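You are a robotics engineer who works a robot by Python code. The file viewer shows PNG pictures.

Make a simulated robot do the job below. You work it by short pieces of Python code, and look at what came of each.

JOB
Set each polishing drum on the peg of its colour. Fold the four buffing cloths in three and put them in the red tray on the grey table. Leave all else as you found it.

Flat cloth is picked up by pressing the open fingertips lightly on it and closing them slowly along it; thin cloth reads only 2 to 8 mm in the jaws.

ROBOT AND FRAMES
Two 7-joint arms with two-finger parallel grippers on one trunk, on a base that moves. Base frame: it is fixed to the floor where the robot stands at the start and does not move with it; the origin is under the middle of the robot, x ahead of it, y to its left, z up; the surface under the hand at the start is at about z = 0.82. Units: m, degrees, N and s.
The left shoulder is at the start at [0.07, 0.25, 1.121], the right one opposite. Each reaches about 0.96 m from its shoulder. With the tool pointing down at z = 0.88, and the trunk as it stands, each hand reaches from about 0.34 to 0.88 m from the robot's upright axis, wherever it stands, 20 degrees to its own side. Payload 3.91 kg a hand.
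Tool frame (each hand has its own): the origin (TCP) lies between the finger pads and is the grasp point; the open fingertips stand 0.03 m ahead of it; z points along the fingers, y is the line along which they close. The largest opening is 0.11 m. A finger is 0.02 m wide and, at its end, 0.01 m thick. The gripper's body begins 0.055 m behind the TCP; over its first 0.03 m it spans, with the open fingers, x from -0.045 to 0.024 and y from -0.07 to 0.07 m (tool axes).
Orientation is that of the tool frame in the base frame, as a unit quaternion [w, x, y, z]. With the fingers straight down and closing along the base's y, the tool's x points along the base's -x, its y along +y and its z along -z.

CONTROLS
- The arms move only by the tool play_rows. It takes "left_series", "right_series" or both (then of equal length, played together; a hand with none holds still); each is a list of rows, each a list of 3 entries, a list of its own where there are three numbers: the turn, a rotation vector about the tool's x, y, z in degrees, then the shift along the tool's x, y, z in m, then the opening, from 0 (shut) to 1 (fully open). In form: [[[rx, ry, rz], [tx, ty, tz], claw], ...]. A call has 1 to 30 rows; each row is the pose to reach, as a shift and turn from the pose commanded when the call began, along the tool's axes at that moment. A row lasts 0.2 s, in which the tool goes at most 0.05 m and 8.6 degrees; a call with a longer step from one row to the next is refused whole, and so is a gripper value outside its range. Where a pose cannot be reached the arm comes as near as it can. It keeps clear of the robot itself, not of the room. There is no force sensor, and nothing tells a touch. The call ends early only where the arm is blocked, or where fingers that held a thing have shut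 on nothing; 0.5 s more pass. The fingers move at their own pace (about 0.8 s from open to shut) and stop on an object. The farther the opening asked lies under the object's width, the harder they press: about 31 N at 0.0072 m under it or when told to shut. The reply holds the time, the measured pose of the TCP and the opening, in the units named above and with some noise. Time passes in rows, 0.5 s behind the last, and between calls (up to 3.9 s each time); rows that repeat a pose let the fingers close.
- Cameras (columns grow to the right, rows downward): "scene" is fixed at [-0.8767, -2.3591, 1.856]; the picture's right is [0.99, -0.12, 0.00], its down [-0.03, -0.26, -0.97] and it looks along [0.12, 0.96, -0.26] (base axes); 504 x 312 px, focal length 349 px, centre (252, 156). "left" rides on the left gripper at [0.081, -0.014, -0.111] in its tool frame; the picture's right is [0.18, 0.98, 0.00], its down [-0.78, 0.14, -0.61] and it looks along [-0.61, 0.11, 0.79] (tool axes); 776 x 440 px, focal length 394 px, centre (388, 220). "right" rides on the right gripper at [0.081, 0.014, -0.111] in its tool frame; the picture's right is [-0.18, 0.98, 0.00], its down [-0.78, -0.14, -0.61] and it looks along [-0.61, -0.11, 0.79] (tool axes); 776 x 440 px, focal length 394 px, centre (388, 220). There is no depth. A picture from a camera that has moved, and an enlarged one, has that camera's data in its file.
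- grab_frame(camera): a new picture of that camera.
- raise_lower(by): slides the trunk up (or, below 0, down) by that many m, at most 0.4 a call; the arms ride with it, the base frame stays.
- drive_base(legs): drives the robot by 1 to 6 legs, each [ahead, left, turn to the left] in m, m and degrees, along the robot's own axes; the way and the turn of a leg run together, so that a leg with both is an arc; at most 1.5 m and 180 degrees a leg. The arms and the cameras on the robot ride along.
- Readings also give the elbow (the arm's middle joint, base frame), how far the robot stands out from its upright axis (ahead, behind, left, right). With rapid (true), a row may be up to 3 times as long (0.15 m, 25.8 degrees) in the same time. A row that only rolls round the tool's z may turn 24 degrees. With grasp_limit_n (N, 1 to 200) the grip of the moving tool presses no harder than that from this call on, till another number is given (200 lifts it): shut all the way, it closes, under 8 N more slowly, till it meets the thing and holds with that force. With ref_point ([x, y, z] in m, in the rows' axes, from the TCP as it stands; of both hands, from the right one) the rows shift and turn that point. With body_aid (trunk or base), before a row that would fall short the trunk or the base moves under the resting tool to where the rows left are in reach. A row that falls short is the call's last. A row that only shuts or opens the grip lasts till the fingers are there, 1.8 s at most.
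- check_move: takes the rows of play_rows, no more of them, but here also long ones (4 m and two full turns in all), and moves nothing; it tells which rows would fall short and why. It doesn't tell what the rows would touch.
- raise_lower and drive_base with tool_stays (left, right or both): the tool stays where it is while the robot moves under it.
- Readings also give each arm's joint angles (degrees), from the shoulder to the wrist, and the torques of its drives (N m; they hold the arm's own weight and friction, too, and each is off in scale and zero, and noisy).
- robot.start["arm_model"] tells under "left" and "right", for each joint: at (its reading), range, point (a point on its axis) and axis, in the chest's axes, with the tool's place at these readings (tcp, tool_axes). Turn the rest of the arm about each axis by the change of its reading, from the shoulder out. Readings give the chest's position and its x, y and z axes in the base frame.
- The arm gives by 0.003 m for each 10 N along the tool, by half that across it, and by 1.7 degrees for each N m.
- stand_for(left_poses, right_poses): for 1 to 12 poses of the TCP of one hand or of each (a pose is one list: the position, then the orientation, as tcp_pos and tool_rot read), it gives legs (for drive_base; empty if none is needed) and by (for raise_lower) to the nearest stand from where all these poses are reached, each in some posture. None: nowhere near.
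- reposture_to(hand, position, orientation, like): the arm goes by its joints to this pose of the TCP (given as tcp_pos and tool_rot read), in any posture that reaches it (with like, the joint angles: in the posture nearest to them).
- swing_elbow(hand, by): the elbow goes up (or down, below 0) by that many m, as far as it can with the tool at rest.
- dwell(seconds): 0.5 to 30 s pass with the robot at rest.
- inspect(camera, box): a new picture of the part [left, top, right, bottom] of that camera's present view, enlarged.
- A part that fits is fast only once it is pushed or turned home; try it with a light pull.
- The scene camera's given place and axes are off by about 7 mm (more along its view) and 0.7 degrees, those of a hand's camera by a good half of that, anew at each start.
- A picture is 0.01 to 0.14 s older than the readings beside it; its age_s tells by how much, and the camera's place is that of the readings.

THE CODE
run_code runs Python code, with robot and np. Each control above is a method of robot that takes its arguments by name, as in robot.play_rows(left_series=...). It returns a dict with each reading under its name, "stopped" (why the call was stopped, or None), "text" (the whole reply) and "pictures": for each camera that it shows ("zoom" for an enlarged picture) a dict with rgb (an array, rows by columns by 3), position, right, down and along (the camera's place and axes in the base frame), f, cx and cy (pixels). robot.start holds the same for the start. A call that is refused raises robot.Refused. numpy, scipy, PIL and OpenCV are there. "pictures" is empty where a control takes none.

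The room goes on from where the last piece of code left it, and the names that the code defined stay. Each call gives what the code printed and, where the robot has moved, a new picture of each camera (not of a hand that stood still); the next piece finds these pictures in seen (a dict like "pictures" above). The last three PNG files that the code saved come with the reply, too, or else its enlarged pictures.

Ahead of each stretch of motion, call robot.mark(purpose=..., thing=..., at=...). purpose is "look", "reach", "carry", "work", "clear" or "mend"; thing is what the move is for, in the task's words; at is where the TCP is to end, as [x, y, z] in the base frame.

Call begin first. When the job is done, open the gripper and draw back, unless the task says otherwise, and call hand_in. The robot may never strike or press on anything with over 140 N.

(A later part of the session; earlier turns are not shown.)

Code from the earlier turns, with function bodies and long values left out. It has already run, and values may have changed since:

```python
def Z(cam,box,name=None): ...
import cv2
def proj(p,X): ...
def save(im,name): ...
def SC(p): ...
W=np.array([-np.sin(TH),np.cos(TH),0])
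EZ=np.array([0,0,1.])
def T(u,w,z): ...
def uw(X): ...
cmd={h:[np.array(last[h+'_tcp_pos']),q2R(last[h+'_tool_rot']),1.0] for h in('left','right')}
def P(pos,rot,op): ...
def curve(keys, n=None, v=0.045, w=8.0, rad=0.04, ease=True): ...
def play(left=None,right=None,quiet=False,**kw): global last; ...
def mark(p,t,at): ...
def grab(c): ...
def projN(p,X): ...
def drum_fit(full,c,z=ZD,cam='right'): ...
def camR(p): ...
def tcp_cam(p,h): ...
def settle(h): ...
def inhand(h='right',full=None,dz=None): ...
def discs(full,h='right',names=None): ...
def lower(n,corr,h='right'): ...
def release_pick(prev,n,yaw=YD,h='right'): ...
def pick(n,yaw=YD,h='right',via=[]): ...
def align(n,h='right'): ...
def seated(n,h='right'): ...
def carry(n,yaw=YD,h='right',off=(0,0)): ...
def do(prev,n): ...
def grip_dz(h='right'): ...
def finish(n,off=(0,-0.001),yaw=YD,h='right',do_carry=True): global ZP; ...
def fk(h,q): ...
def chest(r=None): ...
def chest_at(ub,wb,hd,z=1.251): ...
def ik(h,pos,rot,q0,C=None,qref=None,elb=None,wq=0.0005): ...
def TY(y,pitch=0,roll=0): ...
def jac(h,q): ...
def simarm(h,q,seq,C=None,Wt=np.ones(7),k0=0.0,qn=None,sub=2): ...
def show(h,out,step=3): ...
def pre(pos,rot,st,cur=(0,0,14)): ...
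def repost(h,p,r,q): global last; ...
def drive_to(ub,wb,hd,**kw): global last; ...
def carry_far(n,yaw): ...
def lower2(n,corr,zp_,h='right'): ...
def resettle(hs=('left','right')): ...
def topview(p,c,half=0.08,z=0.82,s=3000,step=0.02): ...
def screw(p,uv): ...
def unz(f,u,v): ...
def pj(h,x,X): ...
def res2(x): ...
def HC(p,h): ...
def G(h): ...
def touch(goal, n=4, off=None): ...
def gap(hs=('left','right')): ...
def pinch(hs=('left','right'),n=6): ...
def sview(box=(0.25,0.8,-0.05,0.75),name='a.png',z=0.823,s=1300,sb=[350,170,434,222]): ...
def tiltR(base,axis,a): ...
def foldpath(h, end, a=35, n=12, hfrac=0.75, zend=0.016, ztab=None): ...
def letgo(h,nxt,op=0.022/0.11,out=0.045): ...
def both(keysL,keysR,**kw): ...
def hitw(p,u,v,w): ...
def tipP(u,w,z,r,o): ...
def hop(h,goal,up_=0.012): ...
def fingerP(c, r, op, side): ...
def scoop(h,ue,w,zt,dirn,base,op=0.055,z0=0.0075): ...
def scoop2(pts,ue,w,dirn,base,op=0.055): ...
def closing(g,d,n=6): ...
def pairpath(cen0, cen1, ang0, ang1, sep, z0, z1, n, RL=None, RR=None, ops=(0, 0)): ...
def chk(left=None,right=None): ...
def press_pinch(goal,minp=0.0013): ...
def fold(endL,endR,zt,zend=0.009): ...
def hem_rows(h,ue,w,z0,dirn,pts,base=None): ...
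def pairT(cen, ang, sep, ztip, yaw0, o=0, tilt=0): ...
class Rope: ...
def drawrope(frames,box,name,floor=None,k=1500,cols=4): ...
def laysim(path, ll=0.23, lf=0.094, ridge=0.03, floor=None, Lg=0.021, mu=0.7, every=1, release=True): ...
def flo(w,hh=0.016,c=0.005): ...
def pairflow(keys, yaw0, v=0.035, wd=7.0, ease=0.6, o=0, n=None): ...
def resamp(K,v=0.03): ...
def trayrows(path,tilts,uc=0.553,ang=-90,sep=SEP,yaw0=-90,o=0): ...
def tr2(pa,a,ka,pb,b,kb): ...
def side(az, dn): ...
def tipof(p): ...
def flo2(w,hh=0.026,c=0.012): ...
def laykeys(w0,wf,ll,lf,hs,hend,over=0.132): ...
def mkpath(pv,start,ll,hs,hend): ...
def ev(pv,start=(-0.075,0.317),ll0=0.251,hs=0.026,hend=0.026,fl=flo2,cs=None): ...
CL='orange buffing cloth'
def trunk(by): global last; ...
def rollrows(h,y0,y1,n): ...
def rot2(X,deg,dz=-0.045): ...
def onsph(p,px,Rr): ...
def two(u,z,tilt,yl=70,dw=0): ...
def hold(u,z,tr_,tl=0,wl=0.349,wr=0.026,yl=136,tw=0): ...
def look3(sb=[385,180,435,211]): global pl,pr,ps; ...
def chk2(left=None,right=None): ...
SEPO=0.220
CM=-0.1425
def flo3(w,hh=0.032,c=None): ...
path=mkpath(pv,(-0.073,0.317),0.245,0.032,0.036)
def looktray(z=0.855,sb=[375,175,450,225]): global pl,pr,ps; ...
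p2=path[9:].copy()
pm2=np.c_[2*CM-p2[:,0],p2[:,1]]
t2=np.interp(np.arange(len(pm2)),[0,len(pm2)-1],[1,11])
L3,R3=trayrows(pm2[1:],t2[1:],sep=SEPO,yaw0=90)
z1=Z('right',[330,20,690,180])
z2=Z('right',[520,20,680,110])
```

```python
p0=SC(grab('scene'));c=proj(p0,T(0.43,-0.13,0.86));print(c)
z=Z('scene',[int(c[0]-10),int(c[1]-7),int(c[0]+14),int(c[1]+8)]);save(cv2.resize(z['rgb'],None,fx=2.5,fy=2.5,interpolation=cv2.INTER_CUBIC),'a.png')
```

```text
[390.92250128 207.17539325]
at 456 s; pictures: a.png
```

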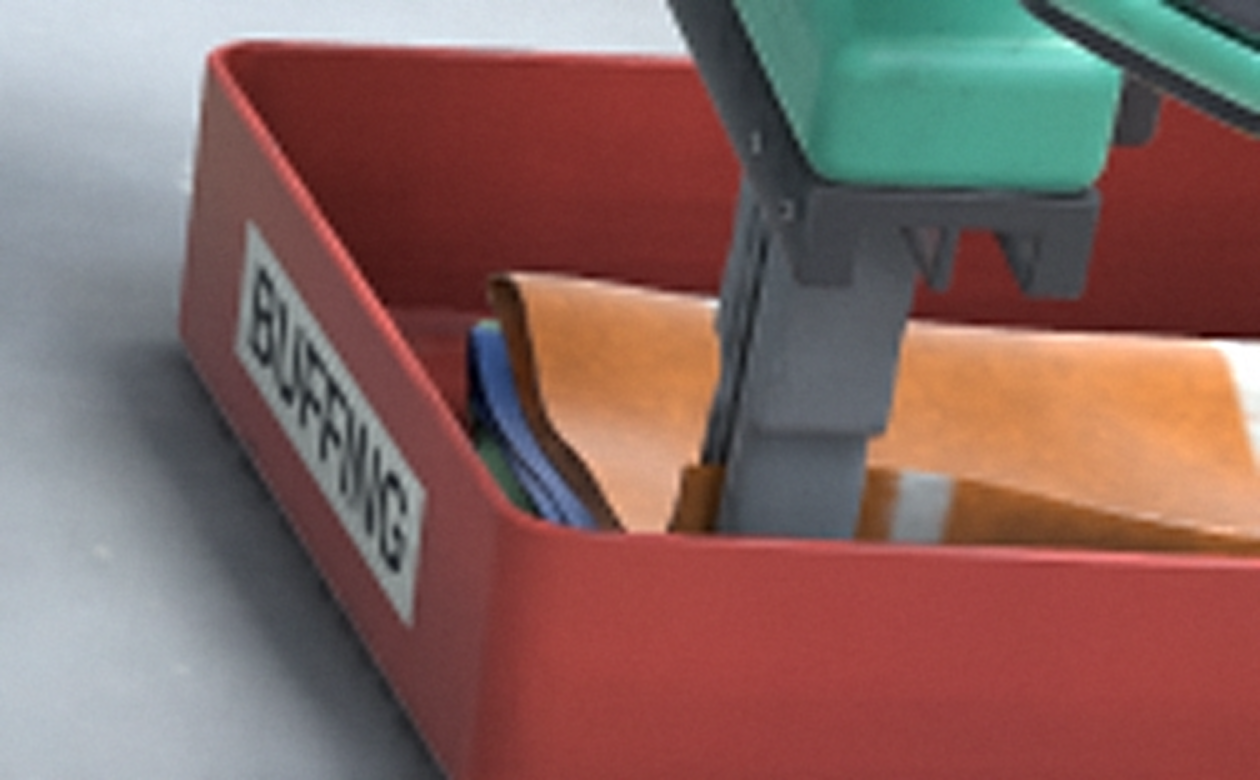

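```python
sq={}
for h,uu in(('left',0.663),('right',0.443)):
    a=cmd[h];yv=a[1].apply([0,1,0]);o=0.019
    s=[P(a[0]-yv*0.0065*t+EZ*0.002*t,a[1],o/0.11*t) for t in(0.7,1,1)]
    k=[s[-1],P(s[-1][0]+EZ*0.045-W*0.002,a[1],o/0.11),P(T(uu-0.01,-0.18,0.99),TY(0),0.6),P(T(uu-0.02,-0.14,1.07),TY(0),1.0)]
    s=s[:2]+curve(k,n=9,v=0.03,rad=0.02);sq[h]=s
print(uw(yv),[np.round(tipof(p),3).tolist()+[round(p[2]*0.11,3)] for p in sq['right']]);print(chk2(**sq))
```

```text
[-2.91964671e-17  9.81627183e-01  1.90808995e-01] [[0.443, -0.198, 0.858, 0.013], [0.443, -0.2, 0.858, 0.019], [0.443, -0.201, 0.871, np.float64(0.019)], [0.443, -0.201, 0.896, np.float64(0.021)], [0.44, -0.196, 0.92, np.float64(0.033)], [0.436, -0.187, 0.942, np.float64(0.051)], [0.433, -0.178, 0.964, np.float64(0.067)], [0.43, -0.167, 0.986, np.float64(0.08)], [0.427, -0.156, 1.008, np.float64(0.092)], [0.424, -0.145, 1.03, np.float64(0.105)], [0.423, -0.14, 1.04, np.float64(0.11)]]
every row is in reach
at 456 s; pictures: scene
```

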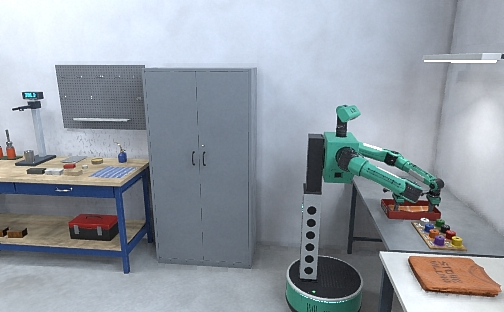

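```python
for h in sq: sq[h]=sq[h][:2]+[P(sq[h][1][0]+EZ*0.002,sq[h][1][1],sq[h][1][2])]+sq[h][2:]
mark('clear',CL,sq['left'][-1][0]);play(**sq)
looktray(z=0.86)
```

```text
left pos [ 0.5904 -0.2904  1.0719] uw [ 0.6431 -0.1389  1.0719] err mm [0.4 1.  1.9] rot err [ 0.07 -0.36 -0.01] open 0.11 q [89.3, 12.2, -88.2, 76.3, 88.5, -91.2, 64.0] elb [0.488, 0.0689, 1.2559]
right pos [ 0.3758 -0.2395  1.0702] uw [ 0.4226 -0.1415  1.0702] err mm [-0.8 -1.3  0.2] rot err [-0.01 -0.11  0.22] open 0.11 q [89.9, 21.9, -89.6, 118.7, -90.3, 90.4, -83.5] elb [0.3029, -0.6021, 1.2601]
at 459 s; pictures: scene, right, left, a.png, s.png, r.png
```

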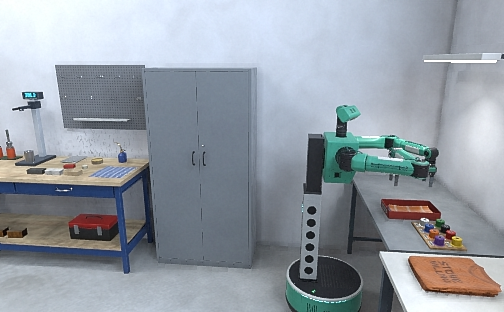

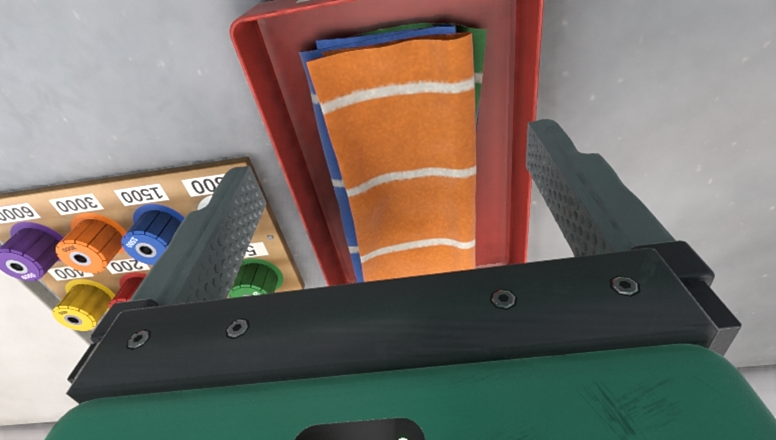

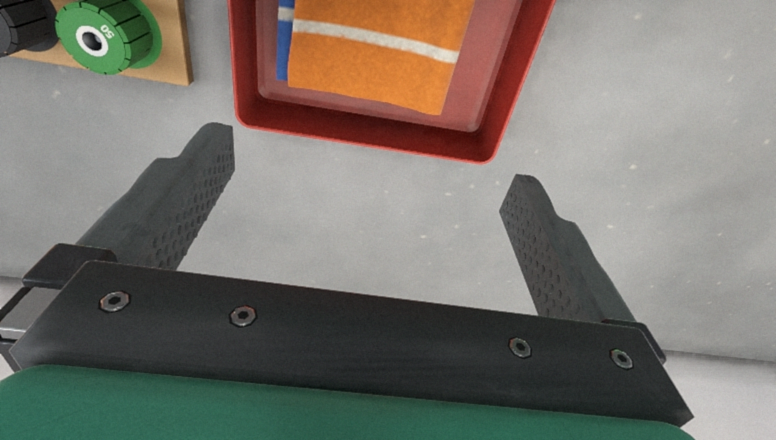

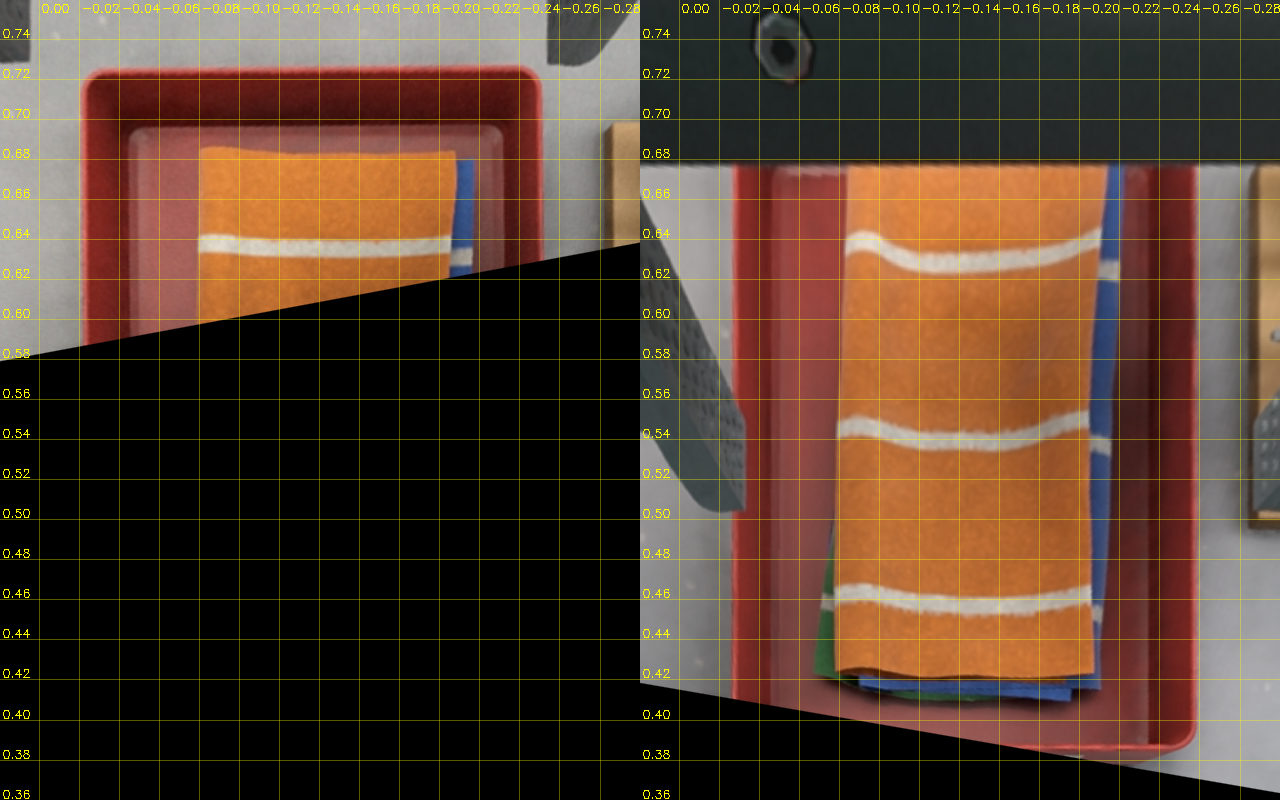

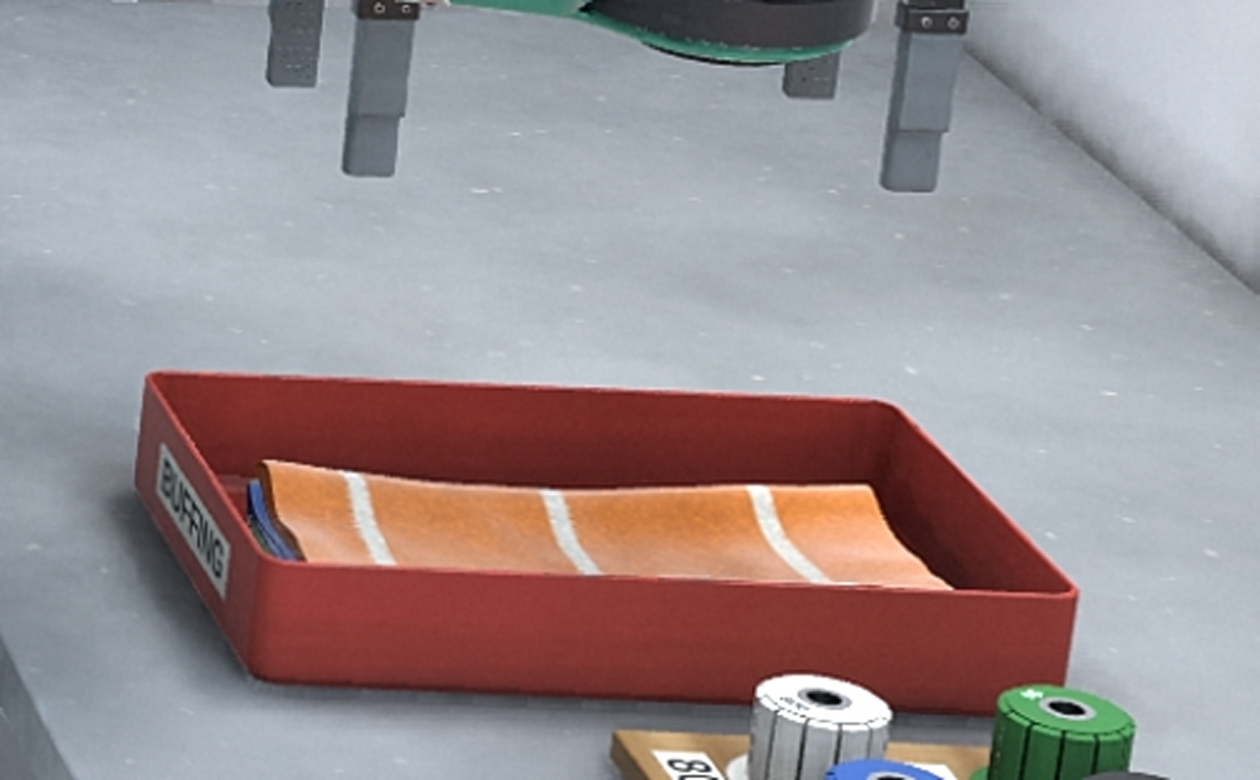

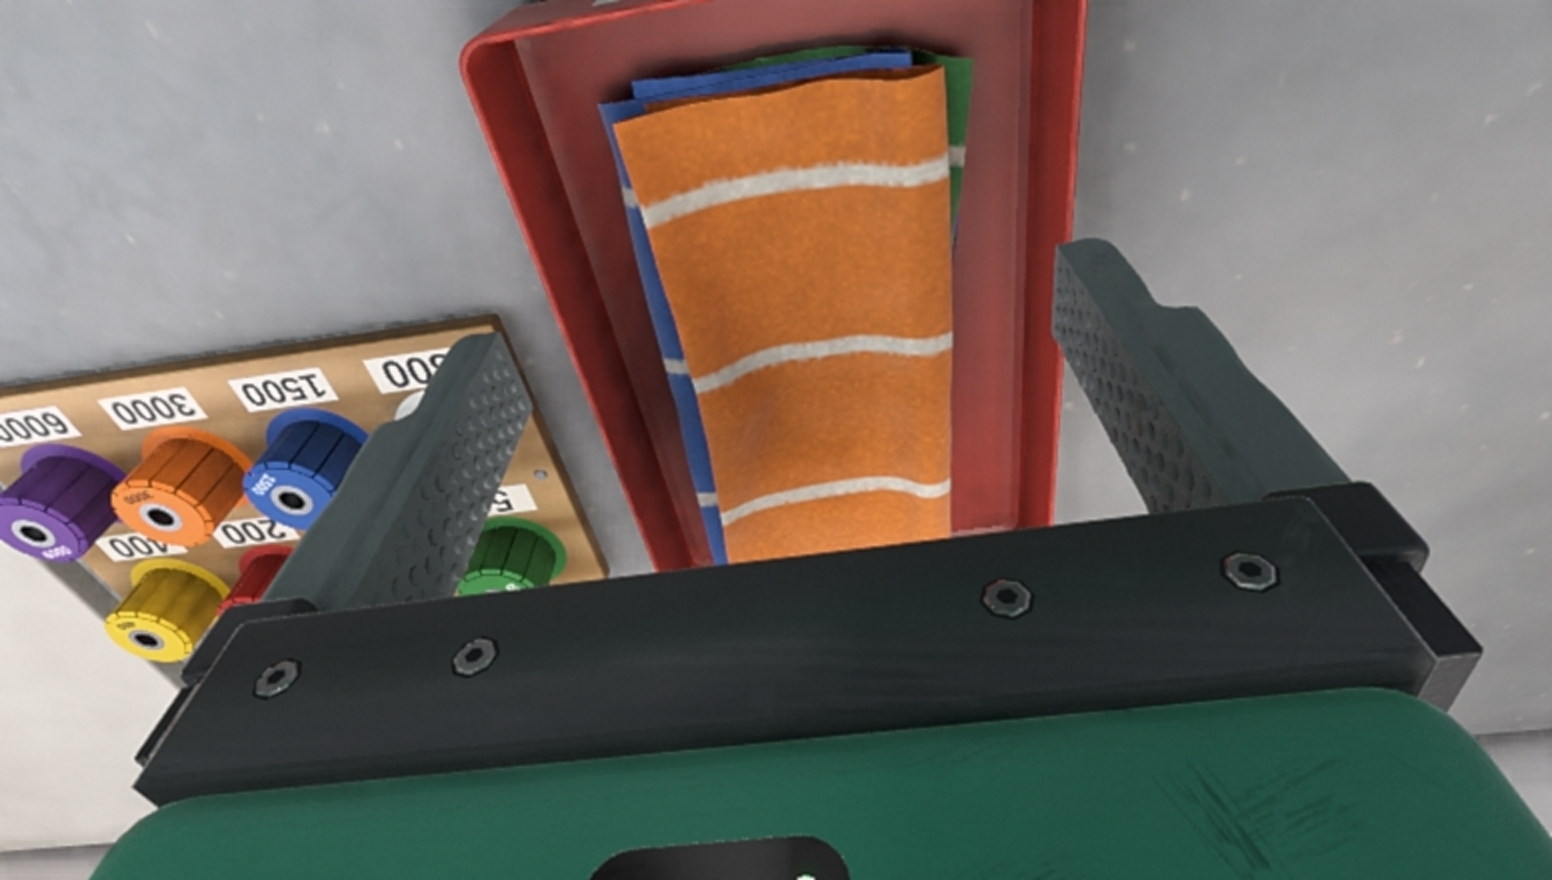

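```python
z=Z('scene',[405,208,469,248]);save(cv2.resize(z['rgb'],None,fx=2.5,fy=2.5,interpolation=cv2.INTER_CUBIC),'a.png')
s0=robot.start['pictures']['scene']['rgb'];s1=grab('scene')['rgb']
save(cv2.resize(np.vstack([s0,s1]),None,fx=2.2,fy=2.2,interpolation=cv2.INTER_CUBIC),'b.png')
z=Z('right',[0,140,320,340]);save(cv2.resize(z['rgb'],None,fx=1.6,fy=1.6,interpolation=cv2.INTER_CUBIC),'c.png')
```

```text
at 459 s; pictures: a.png, b.png, c.png
```

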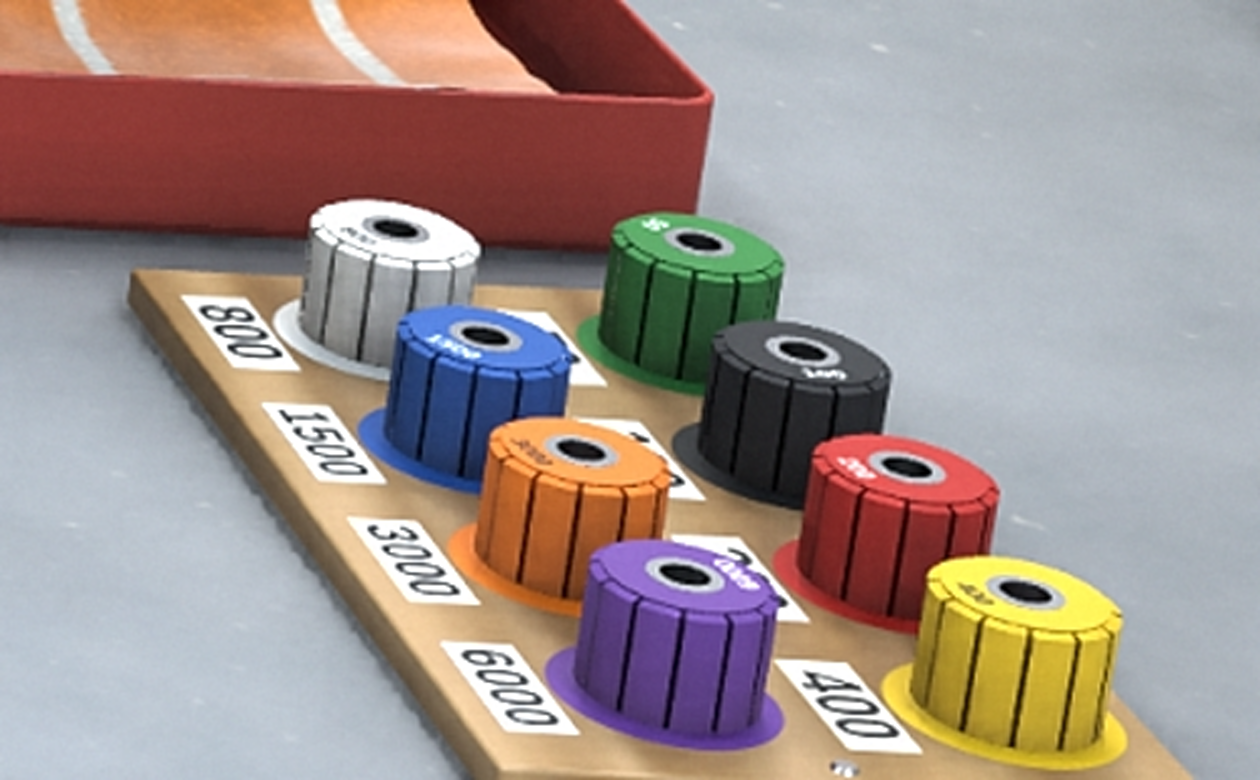

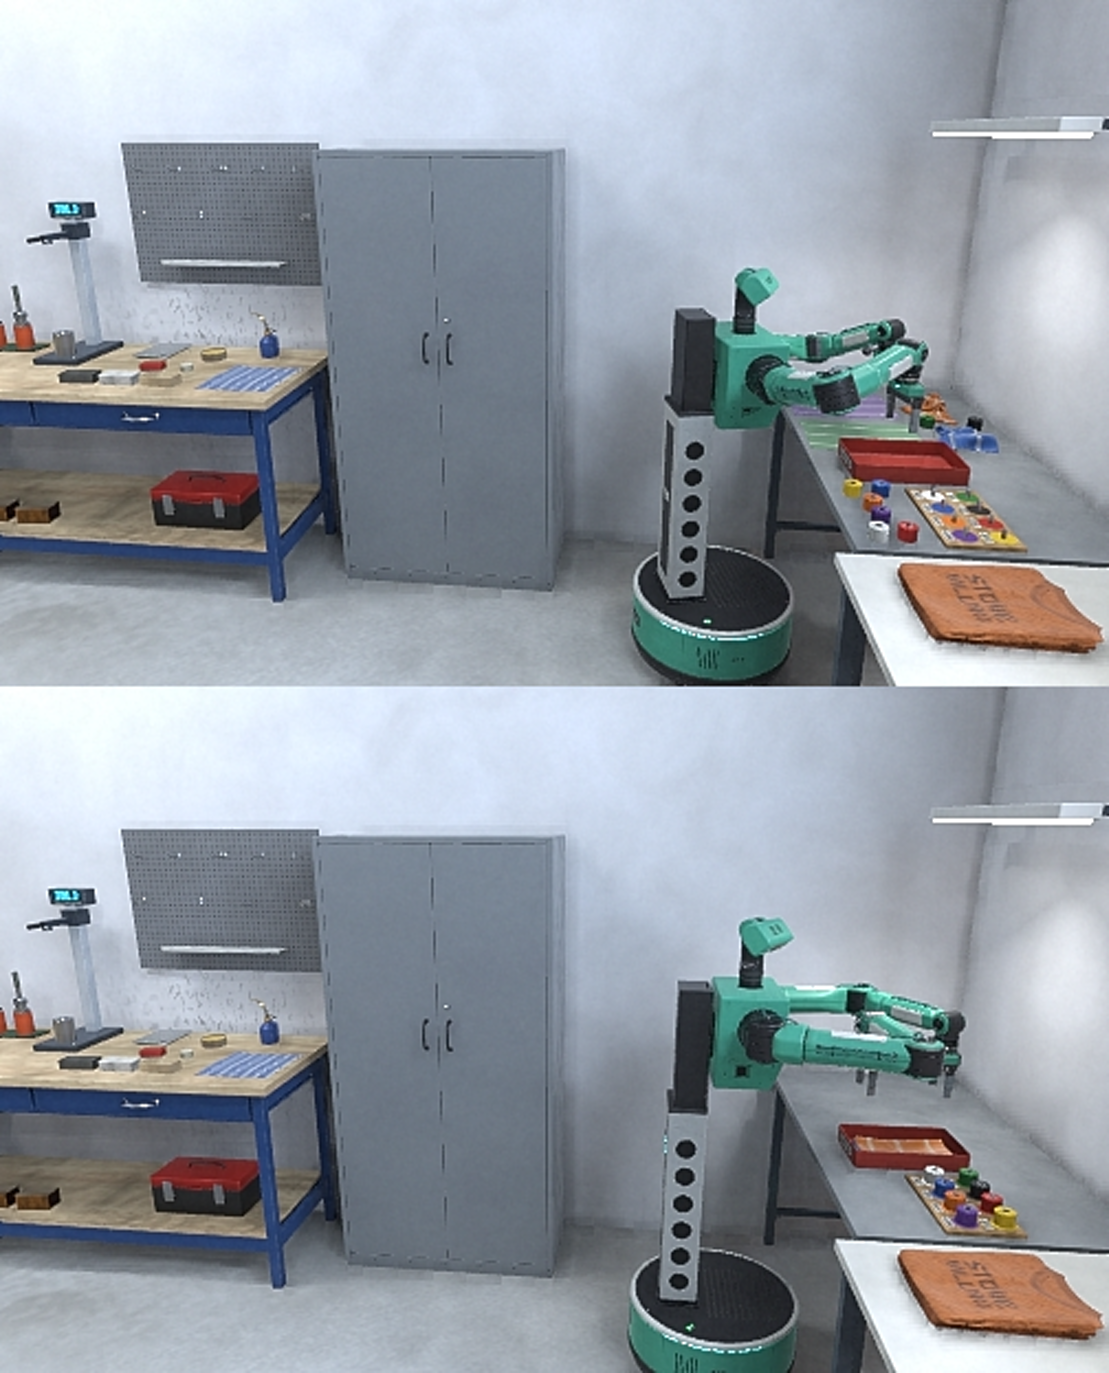

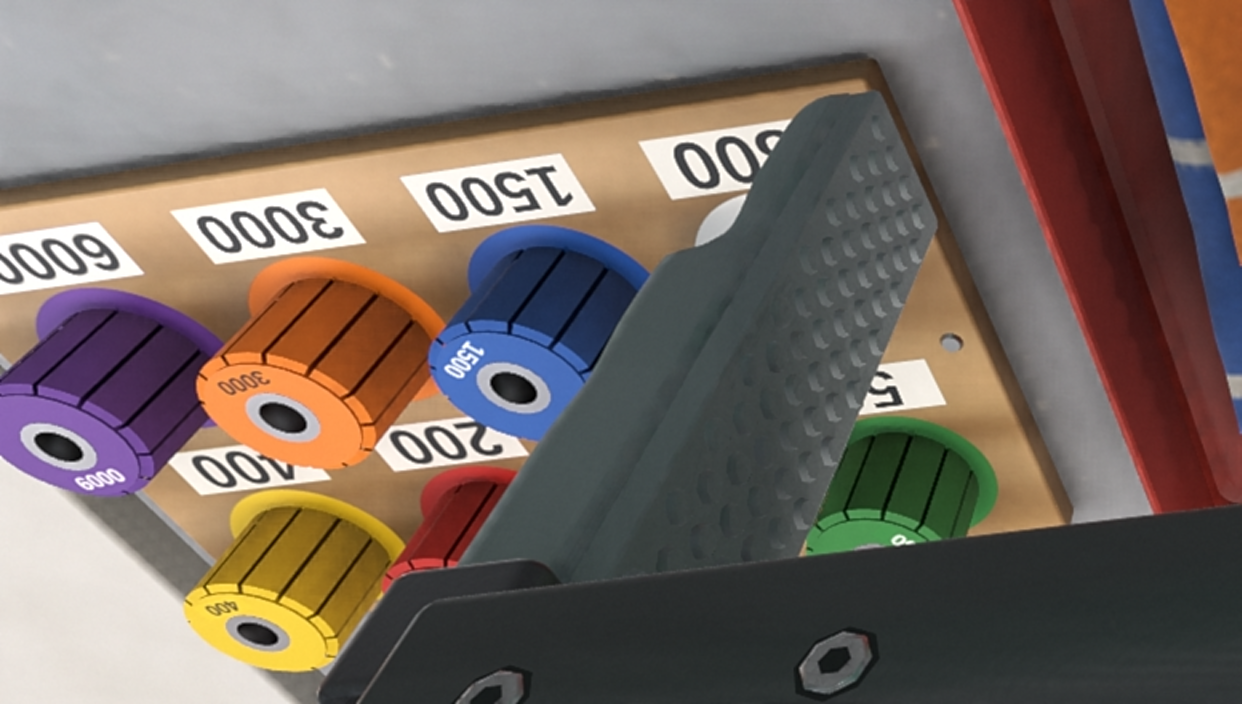

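Request:
hand_in()

```text
Handed in.
```

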